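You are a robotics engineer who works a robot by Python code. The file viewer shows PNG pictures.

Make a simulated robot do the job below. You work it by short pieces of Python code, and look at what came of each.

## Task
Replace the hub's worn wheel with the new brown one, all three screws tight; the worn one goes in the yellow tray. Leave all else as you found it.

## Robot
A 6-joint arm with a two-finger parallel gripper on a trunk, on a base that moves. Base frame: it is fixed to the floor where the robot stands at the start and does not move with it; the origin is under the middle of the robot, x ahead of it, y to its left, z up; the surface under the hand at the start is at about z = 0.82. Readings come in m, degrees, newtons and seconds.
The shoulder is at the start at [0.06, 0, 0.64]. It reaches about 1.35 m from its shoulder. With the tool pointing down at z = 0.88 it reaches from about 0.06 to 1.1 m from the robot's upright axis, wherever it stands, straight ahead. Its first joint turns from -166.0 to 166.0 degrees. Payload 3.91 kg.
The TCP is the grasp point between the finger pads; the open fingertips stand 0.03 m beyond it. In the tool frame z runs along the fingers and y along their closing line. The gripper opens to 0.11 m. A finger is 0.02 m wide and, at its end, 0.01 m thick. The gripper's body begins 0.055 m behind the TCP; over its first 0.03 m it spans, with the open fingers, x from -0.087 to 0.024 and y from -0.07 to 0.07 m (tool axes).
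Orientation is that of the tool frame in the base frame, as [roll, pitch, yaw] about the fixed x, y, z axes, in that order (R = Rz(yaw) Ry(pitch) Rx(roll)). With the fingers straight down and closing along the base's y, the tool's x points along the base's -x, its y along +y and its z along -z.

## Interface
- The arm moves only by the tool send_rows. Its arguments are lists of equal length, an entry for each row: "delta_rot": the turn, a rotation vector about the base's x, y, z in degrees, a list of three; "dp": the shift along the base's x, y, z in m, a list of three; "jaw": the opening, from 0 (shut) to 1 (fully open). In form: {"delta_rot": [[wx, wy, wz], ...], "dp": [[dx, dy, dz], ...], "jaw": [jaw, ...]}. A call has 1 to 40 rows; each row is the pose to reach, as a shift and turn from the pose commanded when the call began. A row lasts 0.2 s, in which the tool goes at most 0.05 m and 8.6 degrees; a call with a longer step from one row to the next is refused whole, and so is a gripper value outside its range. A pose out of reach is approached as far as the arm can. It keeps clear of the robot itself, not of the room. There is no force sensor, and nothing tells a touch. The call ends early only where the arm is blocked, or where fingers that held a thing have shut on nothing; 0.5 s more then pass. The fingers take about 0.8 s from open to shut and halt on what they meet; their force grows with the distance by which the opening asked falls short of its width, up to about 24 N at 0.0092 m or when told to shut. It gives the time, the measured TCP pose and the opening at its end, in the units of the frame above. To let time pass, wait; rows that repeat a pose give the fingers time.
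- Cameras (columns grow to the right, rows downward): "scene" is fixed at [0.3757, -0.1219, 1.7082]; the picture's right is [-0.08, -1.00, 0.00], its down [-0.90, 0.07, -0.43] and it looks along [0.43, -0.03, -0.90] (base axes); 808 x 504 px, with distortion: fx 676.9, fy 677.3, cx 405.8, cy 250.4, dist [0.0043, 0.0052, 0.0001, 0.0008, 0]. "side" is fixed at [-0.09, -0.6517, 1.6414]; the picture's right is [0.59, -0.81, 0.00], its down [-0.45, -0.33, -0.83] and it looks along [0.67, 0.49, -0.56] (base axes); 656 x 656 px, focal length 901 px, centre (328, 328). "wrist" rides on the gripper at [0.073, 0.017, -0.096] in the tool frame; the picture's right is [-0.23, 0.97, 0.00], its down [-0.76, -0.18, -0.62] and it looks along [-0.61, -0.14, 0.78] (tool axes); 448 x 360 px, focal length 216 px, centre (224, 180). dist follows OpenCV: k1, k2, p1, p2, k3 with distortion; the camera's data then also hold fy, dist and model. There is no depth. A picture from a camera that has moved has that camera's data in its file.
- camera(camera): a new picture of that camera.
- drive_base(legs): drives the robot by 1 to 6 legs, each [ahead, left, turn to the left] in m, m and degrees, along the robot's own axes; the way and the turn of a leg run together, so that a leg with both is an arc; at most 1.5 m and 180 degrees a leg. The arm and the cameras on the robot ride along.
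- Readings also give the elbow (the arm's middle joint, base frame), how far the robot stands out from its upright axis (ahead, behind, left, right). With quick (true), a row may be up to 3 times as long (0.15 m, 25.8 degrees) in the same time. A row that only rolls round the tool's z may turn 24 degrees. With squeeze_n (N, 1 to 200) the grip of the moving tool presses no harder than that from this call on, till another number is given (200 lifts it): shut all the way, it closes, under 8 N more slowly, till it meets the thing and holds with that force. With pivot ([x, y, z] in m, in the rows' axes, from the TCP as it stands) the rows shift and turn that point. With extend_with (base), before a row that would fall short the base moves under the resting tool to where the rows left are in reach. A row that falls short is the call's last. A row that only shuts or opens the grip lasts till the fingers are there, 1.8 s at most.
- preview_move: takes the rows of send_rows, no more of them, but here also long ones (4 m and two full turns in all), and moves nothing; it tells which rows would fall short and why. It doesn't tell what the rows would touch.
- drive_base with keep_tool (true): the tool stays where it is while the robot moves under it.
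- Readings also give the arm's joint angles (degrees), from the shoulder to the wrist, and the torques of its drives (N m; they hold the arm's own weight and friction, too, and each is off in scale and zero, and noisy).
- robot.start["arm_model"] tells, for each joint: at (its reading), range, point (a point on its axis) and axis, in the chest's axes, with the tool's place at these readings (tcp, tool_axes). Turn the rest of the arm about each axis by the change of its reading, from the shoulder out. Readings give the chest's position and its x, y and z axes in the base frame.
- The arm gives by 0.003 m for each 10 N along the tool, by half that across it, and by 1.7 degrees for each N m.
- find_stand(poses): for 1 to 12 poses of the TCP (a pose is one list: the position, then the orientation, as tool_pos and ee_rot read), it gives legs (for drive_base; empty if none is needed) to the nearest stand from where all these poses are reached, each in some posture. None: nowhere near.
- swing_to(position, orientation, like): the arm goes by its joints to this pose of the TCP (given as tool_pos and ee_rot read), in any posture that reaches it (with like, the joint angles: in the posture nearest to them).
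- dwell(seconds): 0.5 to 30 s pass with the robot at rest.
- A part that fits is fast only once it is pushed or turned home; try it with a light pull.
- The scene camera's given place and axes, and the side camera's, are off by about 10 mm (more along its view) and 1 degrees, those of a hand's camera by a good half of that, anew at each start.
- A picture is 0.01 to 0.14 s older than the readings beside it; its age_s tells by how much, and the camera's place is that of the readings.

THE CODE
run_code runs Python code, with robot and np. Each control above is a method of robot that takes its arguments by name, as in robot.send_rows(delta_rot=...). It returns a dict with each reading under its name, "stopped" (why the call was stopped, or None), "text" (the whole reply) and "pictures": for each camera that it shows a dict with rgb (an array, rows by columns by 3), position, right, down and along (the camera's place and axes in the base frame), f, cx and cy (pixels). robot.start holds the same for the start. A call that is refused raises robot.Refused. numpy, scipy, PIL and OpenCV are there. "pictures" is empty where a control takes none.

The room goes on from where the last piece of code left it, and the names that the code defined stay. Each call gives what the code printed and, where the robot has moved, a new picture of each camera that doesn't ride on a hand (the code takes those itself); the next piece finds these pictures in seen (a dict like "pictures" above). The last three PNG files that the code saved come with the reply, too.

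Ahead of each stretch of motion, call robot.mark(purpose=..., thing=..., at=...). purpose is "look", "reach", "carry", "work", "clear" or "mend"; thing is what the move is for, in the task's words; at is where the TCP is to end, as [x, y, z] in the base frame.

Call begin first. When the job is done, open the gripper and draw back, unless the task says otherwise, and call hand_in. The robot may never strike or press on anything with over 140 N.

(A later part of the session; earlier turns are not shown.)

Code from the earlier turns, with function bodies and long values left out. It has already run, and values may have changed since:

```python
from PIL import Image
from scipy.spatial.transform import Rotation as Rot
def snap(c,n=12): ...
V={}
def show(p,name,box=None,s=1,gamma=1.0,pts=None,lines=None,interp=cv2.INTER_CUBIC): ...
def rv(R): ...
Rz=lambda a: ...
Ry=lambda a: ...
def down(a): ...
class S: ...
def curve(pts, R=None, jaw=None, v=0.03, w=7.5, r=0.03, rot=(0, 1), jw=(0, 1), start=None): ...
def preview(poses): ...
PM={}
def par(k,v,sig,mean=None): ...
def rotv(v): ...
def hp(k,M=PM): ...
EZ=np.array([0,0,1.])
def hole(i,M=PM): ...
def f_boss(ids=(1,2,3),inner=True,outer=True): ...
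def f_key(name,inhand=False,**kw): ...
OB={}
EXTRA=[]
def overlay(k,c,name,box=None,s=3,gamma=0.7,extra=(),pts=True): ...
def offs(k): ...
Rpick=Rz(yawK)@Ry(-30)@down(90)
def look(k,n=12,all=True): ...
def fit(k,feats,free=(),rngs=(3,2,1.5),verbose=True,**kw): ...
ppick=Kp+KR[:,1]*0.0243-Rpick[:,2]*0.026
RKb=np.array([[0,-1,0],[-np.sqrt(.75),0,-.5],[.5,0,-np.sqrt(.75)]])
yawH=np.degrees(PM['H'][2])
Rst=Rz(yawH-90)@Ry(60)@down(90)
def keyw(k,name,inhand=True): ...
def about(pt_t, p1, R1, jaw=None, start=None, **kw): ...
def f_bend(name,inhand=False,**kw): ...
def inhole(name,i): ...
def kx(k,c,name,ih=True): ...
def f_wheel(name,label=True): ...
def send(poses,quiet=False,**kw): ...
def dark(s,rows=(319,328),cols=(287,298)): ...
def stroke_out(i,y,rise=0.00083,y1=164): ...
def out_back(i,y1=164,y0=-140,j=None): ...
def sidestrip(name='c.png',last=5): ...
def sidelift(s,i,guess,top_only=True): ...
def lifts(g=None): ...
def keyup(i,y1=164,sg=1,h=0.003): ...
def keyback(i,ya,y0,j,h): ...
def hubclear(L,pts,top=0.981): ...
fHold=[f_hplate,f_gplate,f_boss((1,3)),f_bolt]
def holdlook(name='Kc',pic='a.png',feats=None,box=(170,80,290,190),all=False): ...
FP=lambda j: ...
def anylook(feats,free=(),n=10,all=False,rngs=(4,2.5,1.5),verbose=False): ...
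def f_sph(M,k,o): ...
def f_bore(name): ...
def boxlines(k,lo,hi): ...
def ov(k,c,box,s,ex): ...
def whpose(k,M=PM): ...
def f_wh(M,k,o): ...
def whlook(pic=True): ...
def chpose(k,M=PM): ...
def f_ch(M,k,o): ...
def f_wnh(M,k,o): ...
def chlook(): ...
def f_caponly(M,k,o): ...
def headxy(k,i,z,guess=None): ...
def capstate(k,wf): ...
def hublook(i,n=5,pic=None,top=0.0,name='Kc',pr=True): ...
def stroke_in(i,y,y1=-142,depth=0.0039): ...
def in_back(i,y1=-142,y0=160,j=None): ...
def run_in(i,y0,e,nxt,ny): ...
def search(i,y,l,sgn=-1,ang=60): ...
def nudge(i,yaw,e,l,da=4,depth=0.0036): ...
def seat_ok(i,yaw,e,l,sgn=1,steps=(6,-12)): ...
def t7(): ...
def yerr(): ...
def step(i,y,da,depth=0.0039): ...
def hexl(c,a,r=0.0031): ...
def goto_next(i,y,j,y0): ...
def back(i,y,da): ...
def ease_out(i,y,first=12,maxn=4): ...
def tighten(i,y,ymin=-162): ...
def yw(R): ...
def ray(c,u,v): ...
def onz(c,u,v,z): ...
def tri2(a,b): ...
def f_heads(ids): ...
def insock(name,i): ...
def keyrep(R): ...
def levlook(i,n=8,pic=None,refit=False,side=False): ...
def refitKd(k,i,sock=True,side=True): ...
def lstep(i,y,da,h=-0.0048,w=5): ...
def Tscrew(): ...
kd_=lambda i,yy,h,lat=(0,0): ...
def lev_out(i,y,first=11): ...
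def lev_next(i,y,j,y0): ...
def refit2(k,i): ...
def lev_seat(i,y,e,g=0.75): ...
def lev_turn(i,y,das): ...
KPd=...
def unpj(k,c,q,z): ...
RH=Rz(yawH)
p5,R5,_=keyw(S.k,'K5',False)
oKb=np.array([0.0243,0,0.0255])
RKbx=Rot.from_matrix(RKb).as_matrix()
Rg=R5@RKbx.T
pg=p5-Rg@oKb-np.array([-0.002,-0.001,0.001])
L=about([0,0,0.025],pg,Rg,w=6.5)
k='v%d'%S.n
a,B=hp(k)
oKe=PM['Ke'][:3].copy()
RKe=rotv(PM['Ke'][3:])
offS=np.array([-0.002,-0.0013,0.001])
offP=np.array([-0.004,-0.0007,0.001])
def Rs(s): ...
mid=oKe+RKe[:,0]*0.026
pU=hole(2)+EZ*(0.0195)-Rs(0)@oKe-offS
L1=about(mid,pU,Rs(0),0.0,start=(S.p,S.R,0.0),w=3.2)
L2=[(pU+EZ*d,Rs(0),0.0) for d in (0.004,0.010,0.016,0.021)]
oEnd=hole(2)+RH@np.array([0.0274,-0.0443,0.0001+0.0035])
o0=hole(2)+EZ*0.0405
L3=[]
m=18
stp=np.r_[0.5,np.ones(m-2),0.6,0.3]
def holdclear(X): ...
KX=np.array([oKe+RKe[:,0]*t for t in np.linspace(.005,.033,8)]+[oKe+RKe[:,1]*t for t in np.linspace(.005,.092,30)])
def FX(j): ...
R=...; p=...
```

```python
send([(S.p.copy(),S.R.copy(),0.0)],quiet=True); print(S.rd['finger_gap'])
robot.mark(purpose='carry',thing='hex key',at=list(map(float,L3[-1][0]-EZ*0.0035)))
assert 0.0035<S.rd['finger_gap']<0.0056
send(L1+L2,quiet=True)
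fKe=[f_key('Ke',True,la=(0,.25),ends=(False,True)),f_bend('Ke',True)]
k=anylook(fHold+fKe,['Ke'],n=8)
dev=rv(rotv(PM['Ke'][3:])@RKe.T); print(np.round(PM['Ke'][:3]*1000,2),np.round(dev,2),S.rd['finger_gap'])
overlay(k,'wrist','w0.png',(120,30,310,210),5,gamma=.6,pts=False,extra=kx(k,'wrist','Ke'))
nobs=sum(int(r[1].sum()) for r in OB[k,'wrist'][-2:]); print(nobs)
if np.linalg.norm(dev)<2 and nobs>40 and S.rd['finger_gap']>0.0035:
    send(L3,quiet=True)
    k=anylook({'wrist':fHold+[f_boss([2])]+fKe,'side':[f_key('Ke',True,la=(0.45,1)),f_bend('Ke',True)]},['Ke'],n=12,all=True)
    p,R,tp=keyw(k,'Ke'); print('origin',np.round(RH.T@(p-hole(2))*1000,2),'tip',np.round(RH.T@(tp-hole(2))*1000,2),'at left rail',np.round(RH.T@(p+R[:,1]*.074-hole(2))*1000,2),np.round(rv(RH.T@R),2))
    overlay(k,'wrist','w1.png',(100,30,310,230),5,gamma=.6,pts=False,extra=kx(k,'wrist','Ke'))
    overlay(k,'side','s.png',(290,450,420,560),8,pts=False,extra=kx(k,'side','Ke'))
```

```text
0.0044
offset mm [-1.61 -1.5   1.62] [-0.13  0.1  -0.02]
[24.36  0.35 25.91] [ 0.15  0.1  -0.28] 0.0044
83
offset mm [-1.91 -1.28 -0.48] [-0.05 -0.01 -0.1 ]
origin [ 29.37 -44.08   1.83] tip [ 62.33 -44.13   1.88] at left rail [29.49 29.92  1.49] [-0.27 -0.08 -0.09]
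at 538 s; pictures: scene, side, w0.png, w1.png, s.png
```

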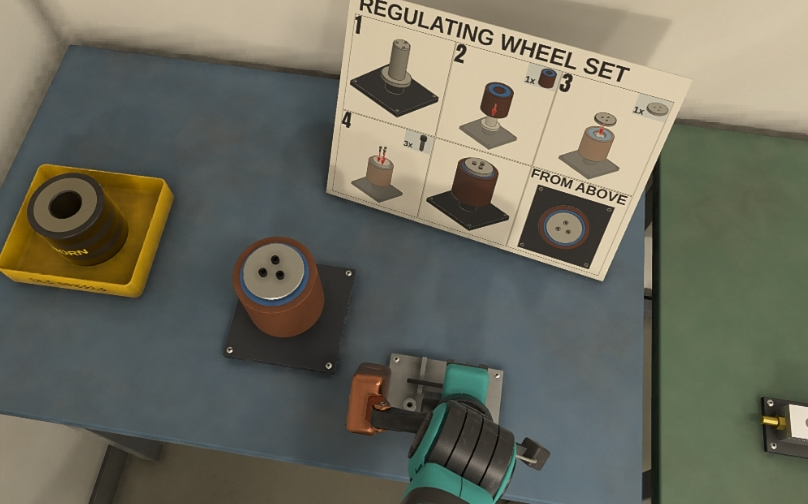

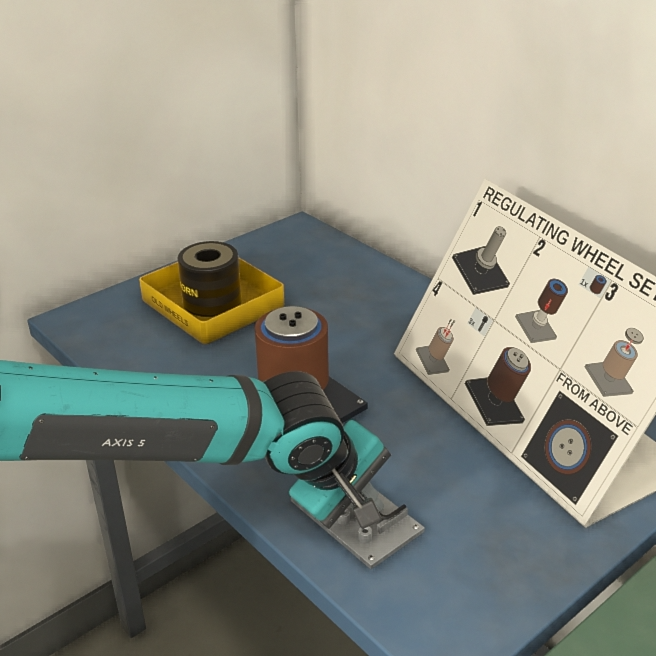

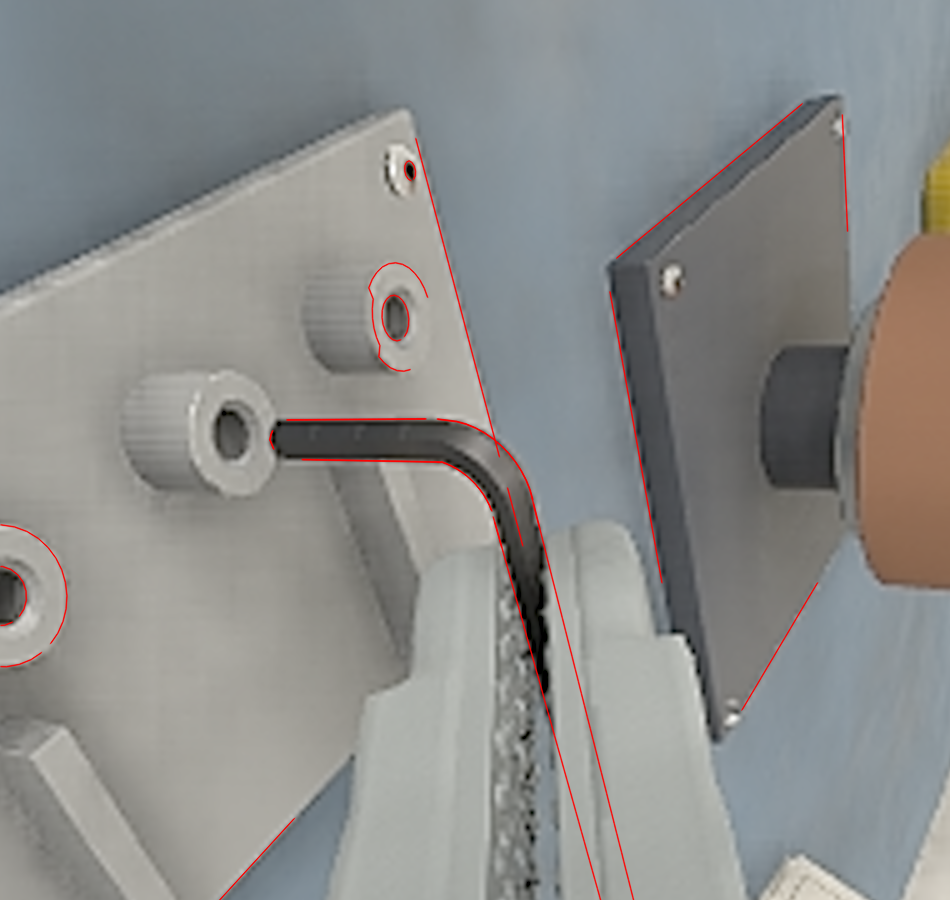

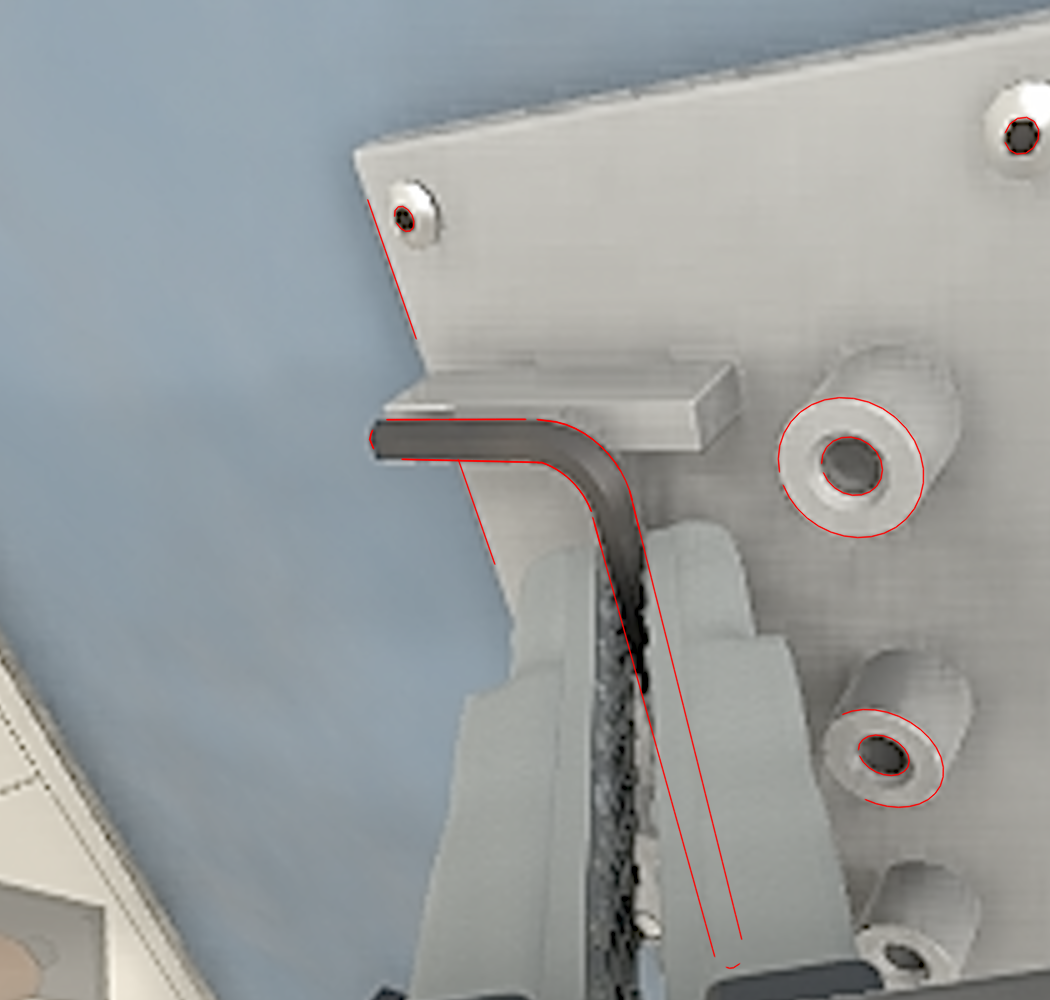

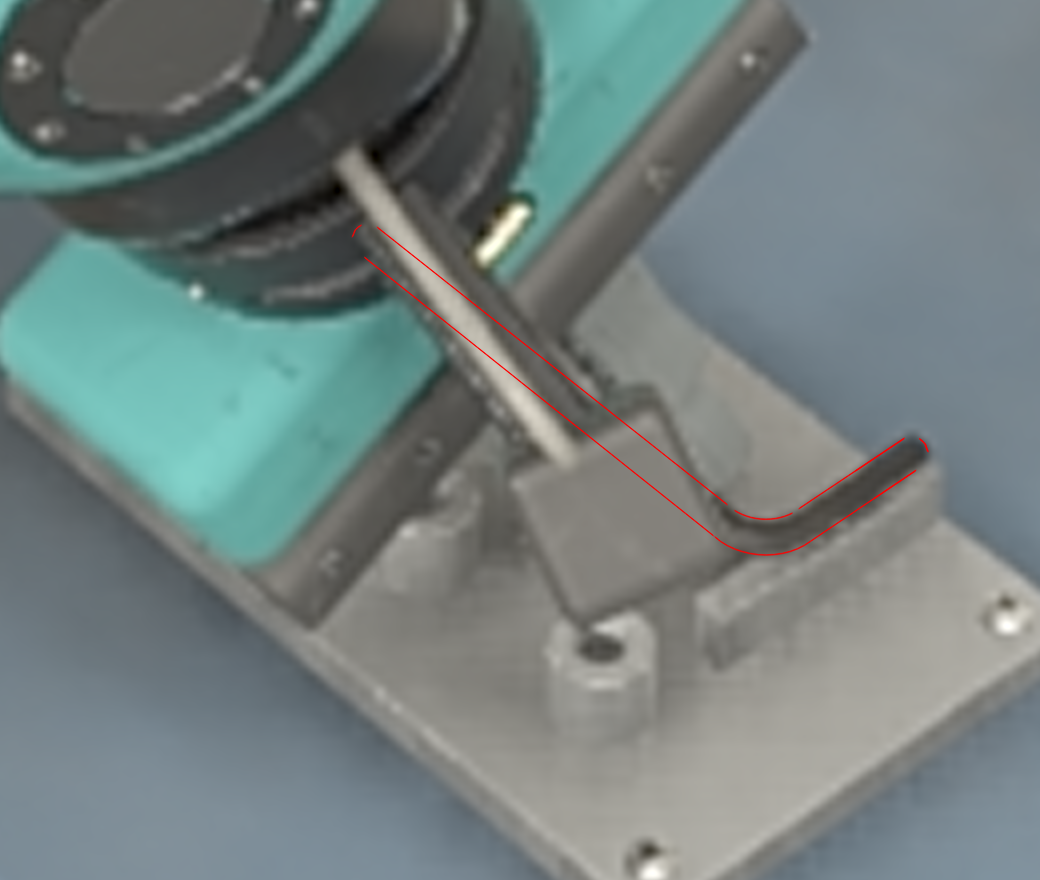

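```python
p1=S.p+RH@np.array([-0.0012,-0.0002,-0.0016])
send([(p1+EZ*0.0008,S.R,0.0),(p1,S.R,0.0)],quiet=True)
k=anylook(fHold+[f_boss([2])],n=8)
p,R,tp=keyw(k,'Ke'); o_=RH.T@(p-hole(2))*1000; print('origin',np.round(o_,2),np.round(rv(RH.T@R),2))
if o_[2]<1.1 and abs(o_[1]+44.2)<1.0:
    robot.mark(purpose='clear',thing='hex key',at=[0.50,-0.19,1.06])
    send([(p1,S.R,0.114)],quiet=True); print(S.rd['finger_gap'])
    k=anylook(fHold+[f_boss([2])],n=8,all=True)
overlay(k,'wrist','w1.png',(100,30,310,230),5,gamma=.6,pts=False,extra=kx(k,'wrist','K0',False))
```

```text
offset mm [-1.89 -0.11  0.96] [-0.16 -0.09 -0.15]
origin [ 27.95 -43.19   1.74] [-0.35 -0.19 -0.14]
at 539 s; pictures: scene, side, w1.png
```

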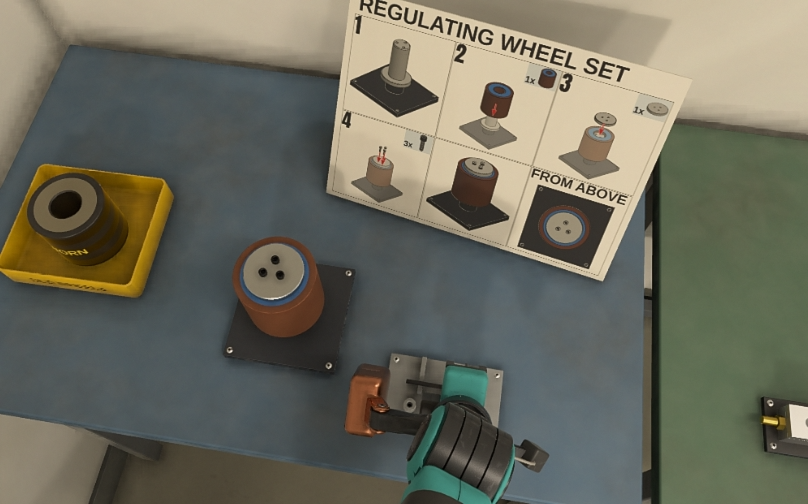

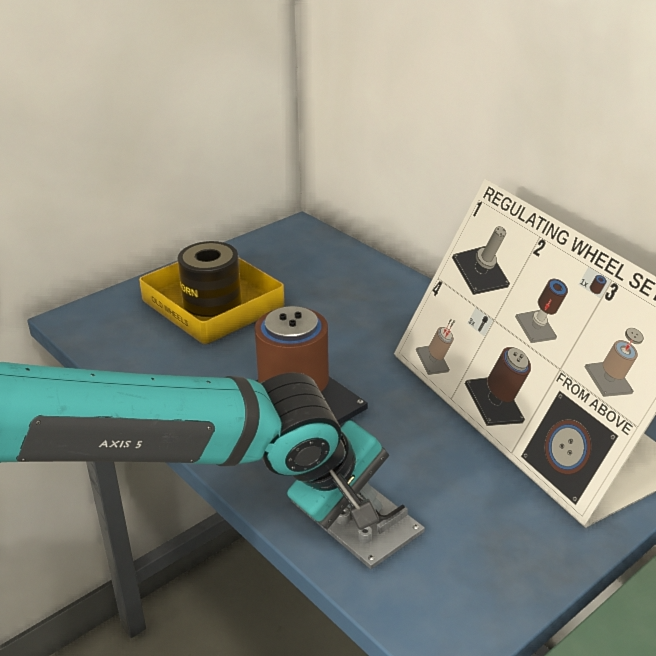

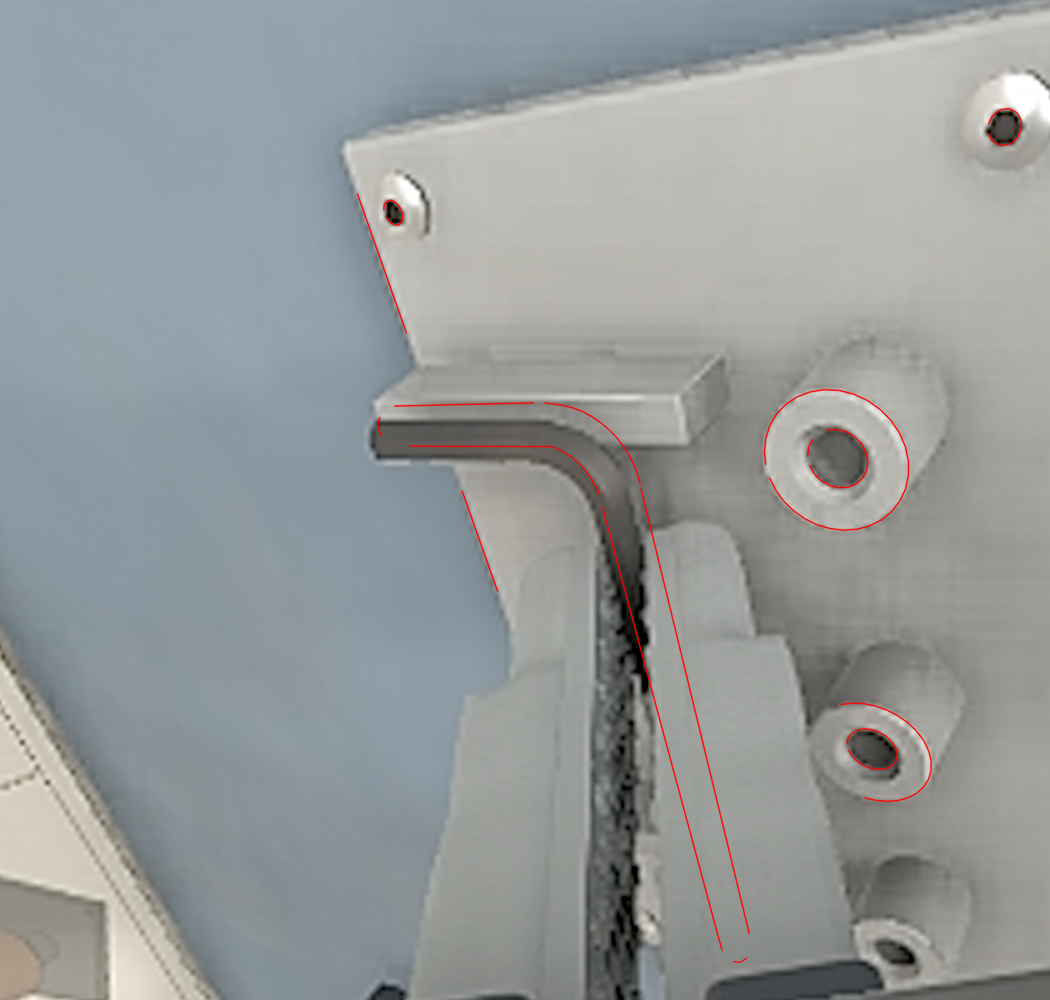

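```python
print(S.rd['joint torques'],S.log[-2][3]['joint torques'])
p1=S.p+RH@np.array([0,-0.0009,-0.0014])
send([(p1+EZ*0.0008,S.R,0.0),(p1,S.R,0.0)],quiet=True); print(S.rd['joint torques'])
k=anylook(fHold+[f_boss([2])],n=8)
p,R,tp=keyw(k,'Ke'); o_=RH.T@(p-hole(2))*1000; print('origin',np.round(o_,2),np.round(rv(RH.T@R),2))
if -0.8<o_[2]<1.1 and abs(o_[1]+44.2)<1.3:
    robot.mark(purpose='clear',thing='hex key',at=[0.50,-0.19,1.06])
    send([(p1,S.R,0.114)],quiet=True); print(S.rd['finger_gap'])
    k=anylook(fHold+[f_boss([2])],n=8,all=True)
overlay(k,'wrist','w1.png',(100,30,310,230),5,gamma=.6,pts=False,extra=kx(k,'wrist','K0',False))
print(robot.start['tool_pos'],robot.start['ee_rot'])
```

```text
[0.33, -11.84, 0.01, -21.24, 0.23, -0.76, 0.06] [0.16, -11.93, -0.65, -21.83, 0.3, -0.56, 0.07]
[0.38, -11.79, -0.57, -21.17, 0.21, -0.91, 0.1]
offset mm [-2.01 -0.42  1.35] [-0.09 -0.07 -0.16]
origin [ 27.88 -44.39   0.7 ] [-0.29 -0.15 -0.14]
0.0127
offset mm [-2.04  0.25  0.84] [-0.1  -0.07 -0.22]
[0.5925, 0.053, 1.1301] [180.0, 0.0, 179.9]
at 540 s; pictures: scene, side, w1.png
```

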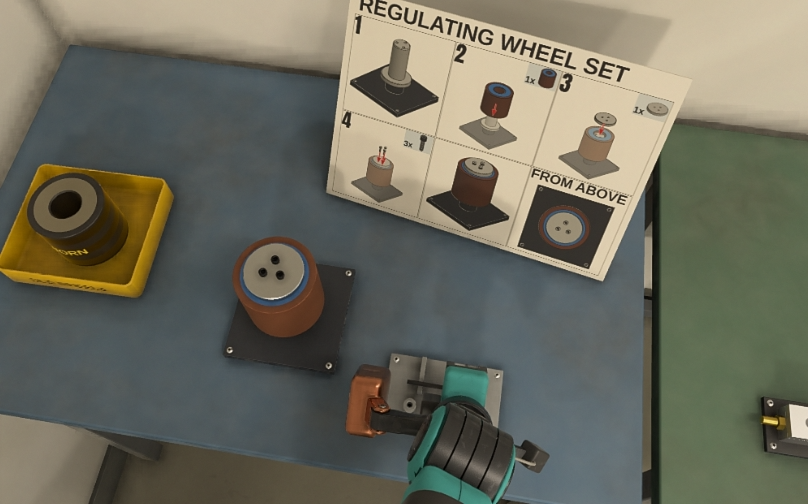

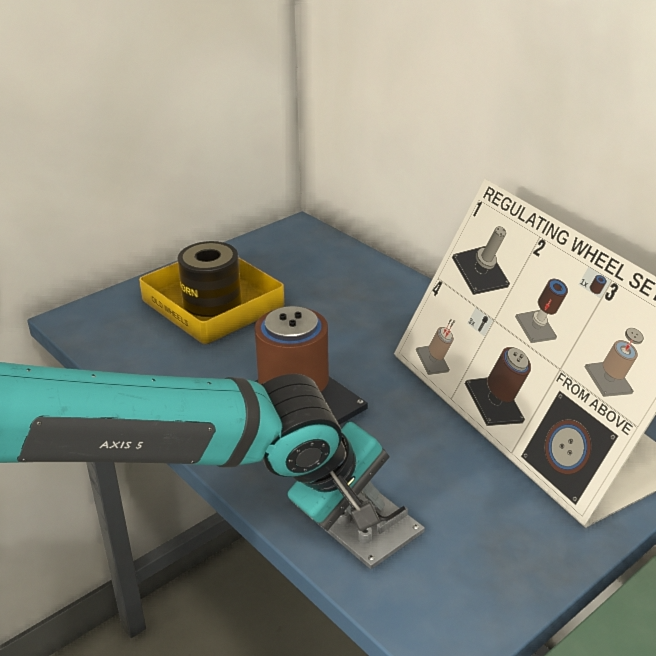

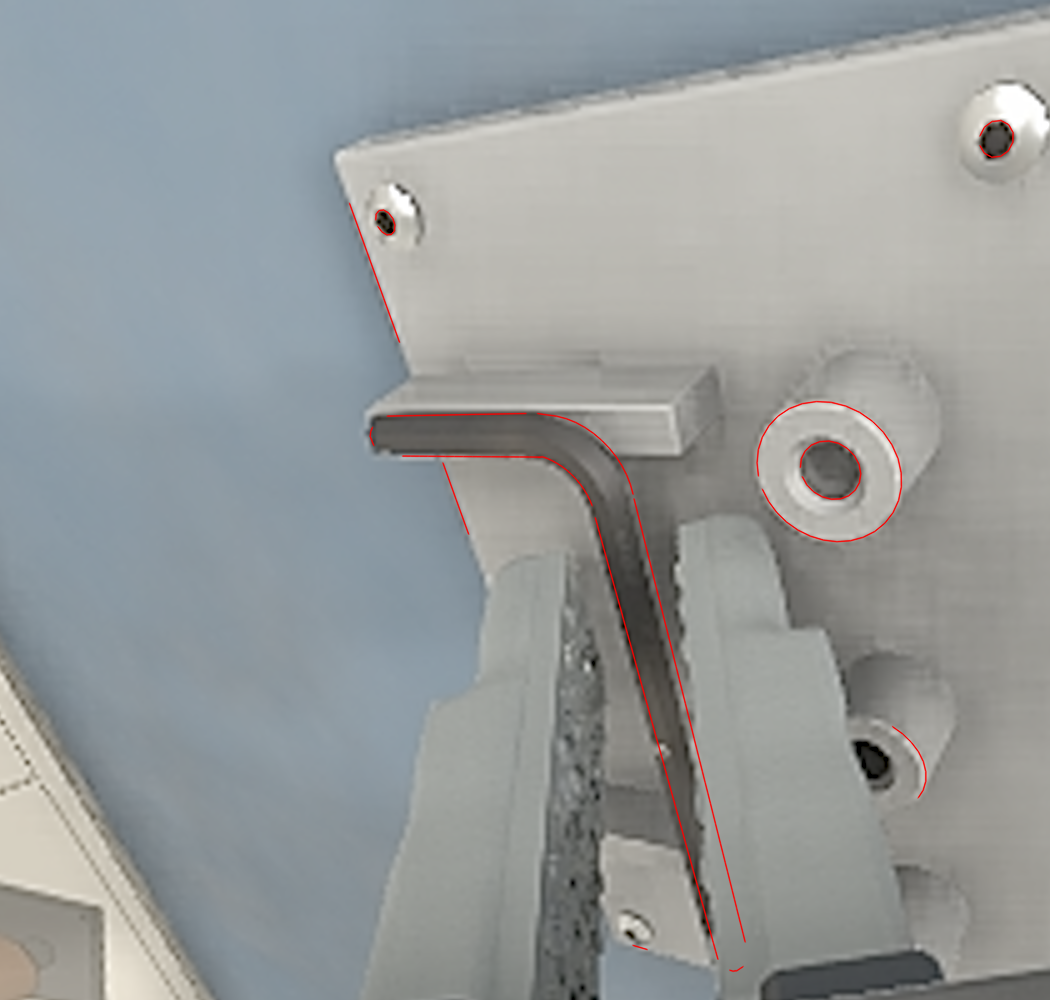

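```python
lifts()
sA=snap('side',16); cA=snap('scene',16)
im=np.concatenate([show(V['v0']['side'],None,(130,225,380,455),3),show(sA,None,(130,225,380,455),3)],1); Image.fromarray(im).save('cmp.png')
robot.mark(purpose='clear',thing='hex key',at=[0.50,-0.19,1.06])
pr=S.p-S.R[:,2]*0.012
L=[(S.p-S.R[:,2]*0.004,S.R.copy(),S.jaw),(pr,S.R.copy(),S.jaw)]
L+=curve([S.p-S.R[:,2]*0.09,[0.50,-0.19,1.06]],down(yawH+90),1.0,v=0.028,r=0.04,rot=(0.2,1),jw=(0.3,0.95),start=L[-1])
send(L)
S.n+=1; k='v%d'%S.n; look(k,8,all=True)
show(V[k]['wrist'],'w1.png',None,2,gamma=.8)
im=np.concatenate([show(V['v0']['scene'],None),show(cA,None)],0); Image.fromarray(im).save('cmp2.png')
```

```text
lifts mm [-0.05 -0.11 -0.08]
t 542.7 pos [0.4978, -0.1918, 1.0618] err mm [-2.2 -1.8  1.8] rot err [0.31 0.03 0.19] gap 0.1084 
   q [23.8, -11.4, 0.0, 102.3, 0.2, 89.2, -100.8] tau [0.85, -12.69, -0.5, -21.6, 0.23, -0.15, -0.06]
at 543 s; pictures: scene, side, cmp.png, w1.png, cmp2.png
```

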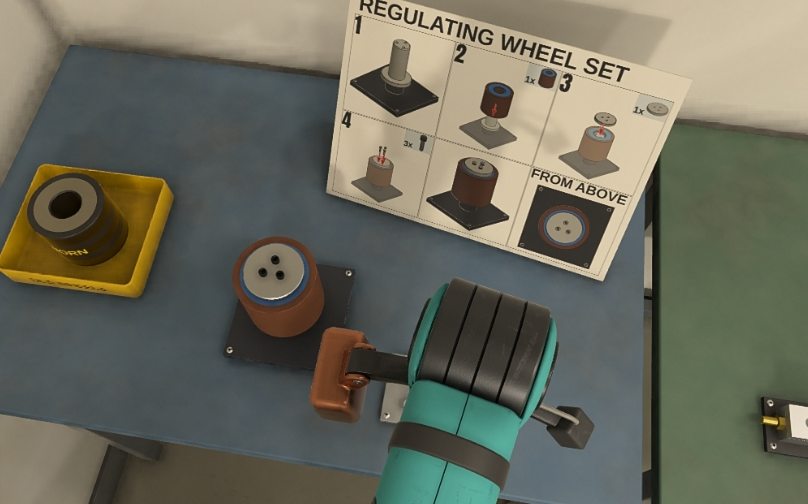

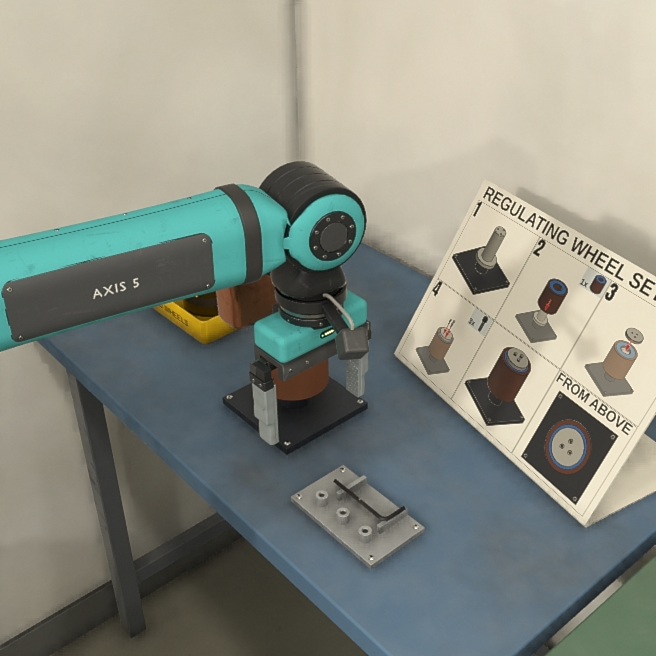

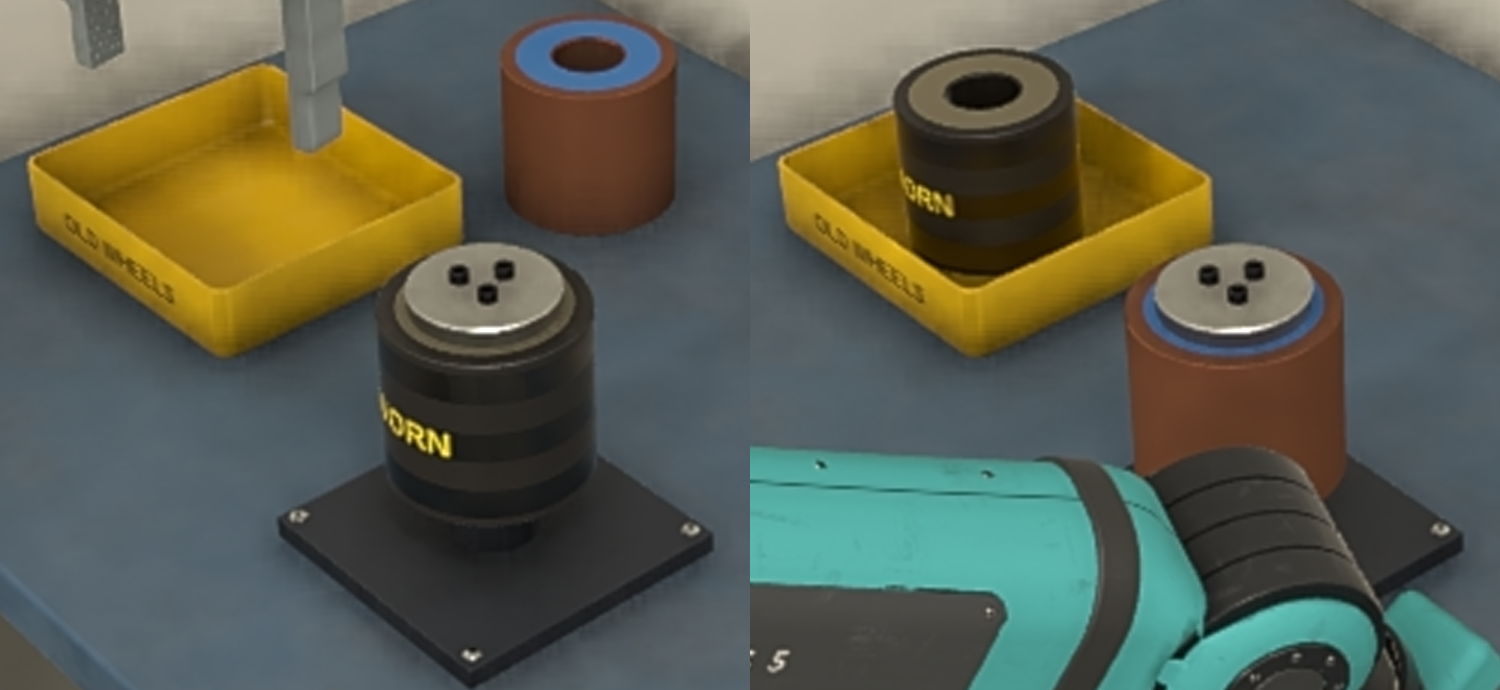

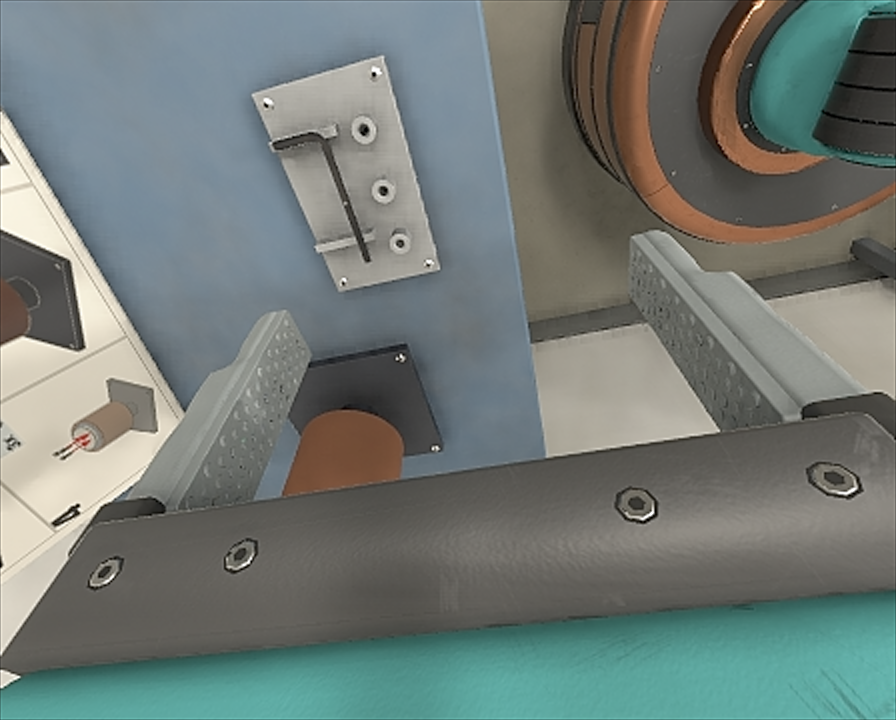

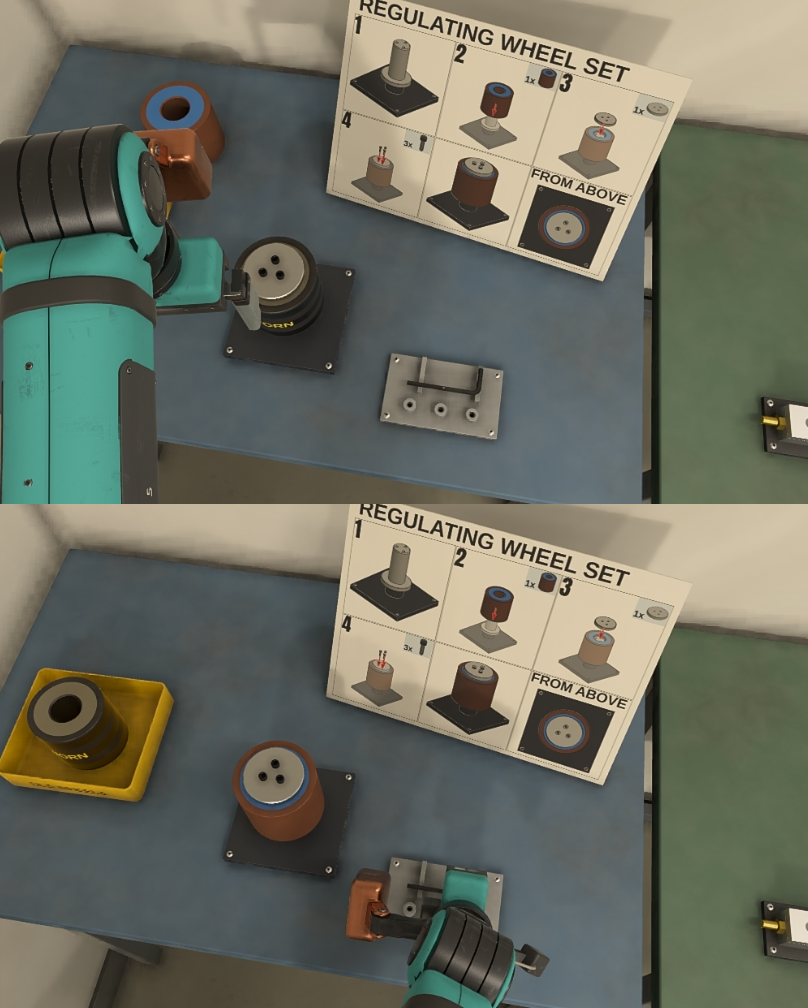

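Request:
hand_in()

```text
Handed in.
```

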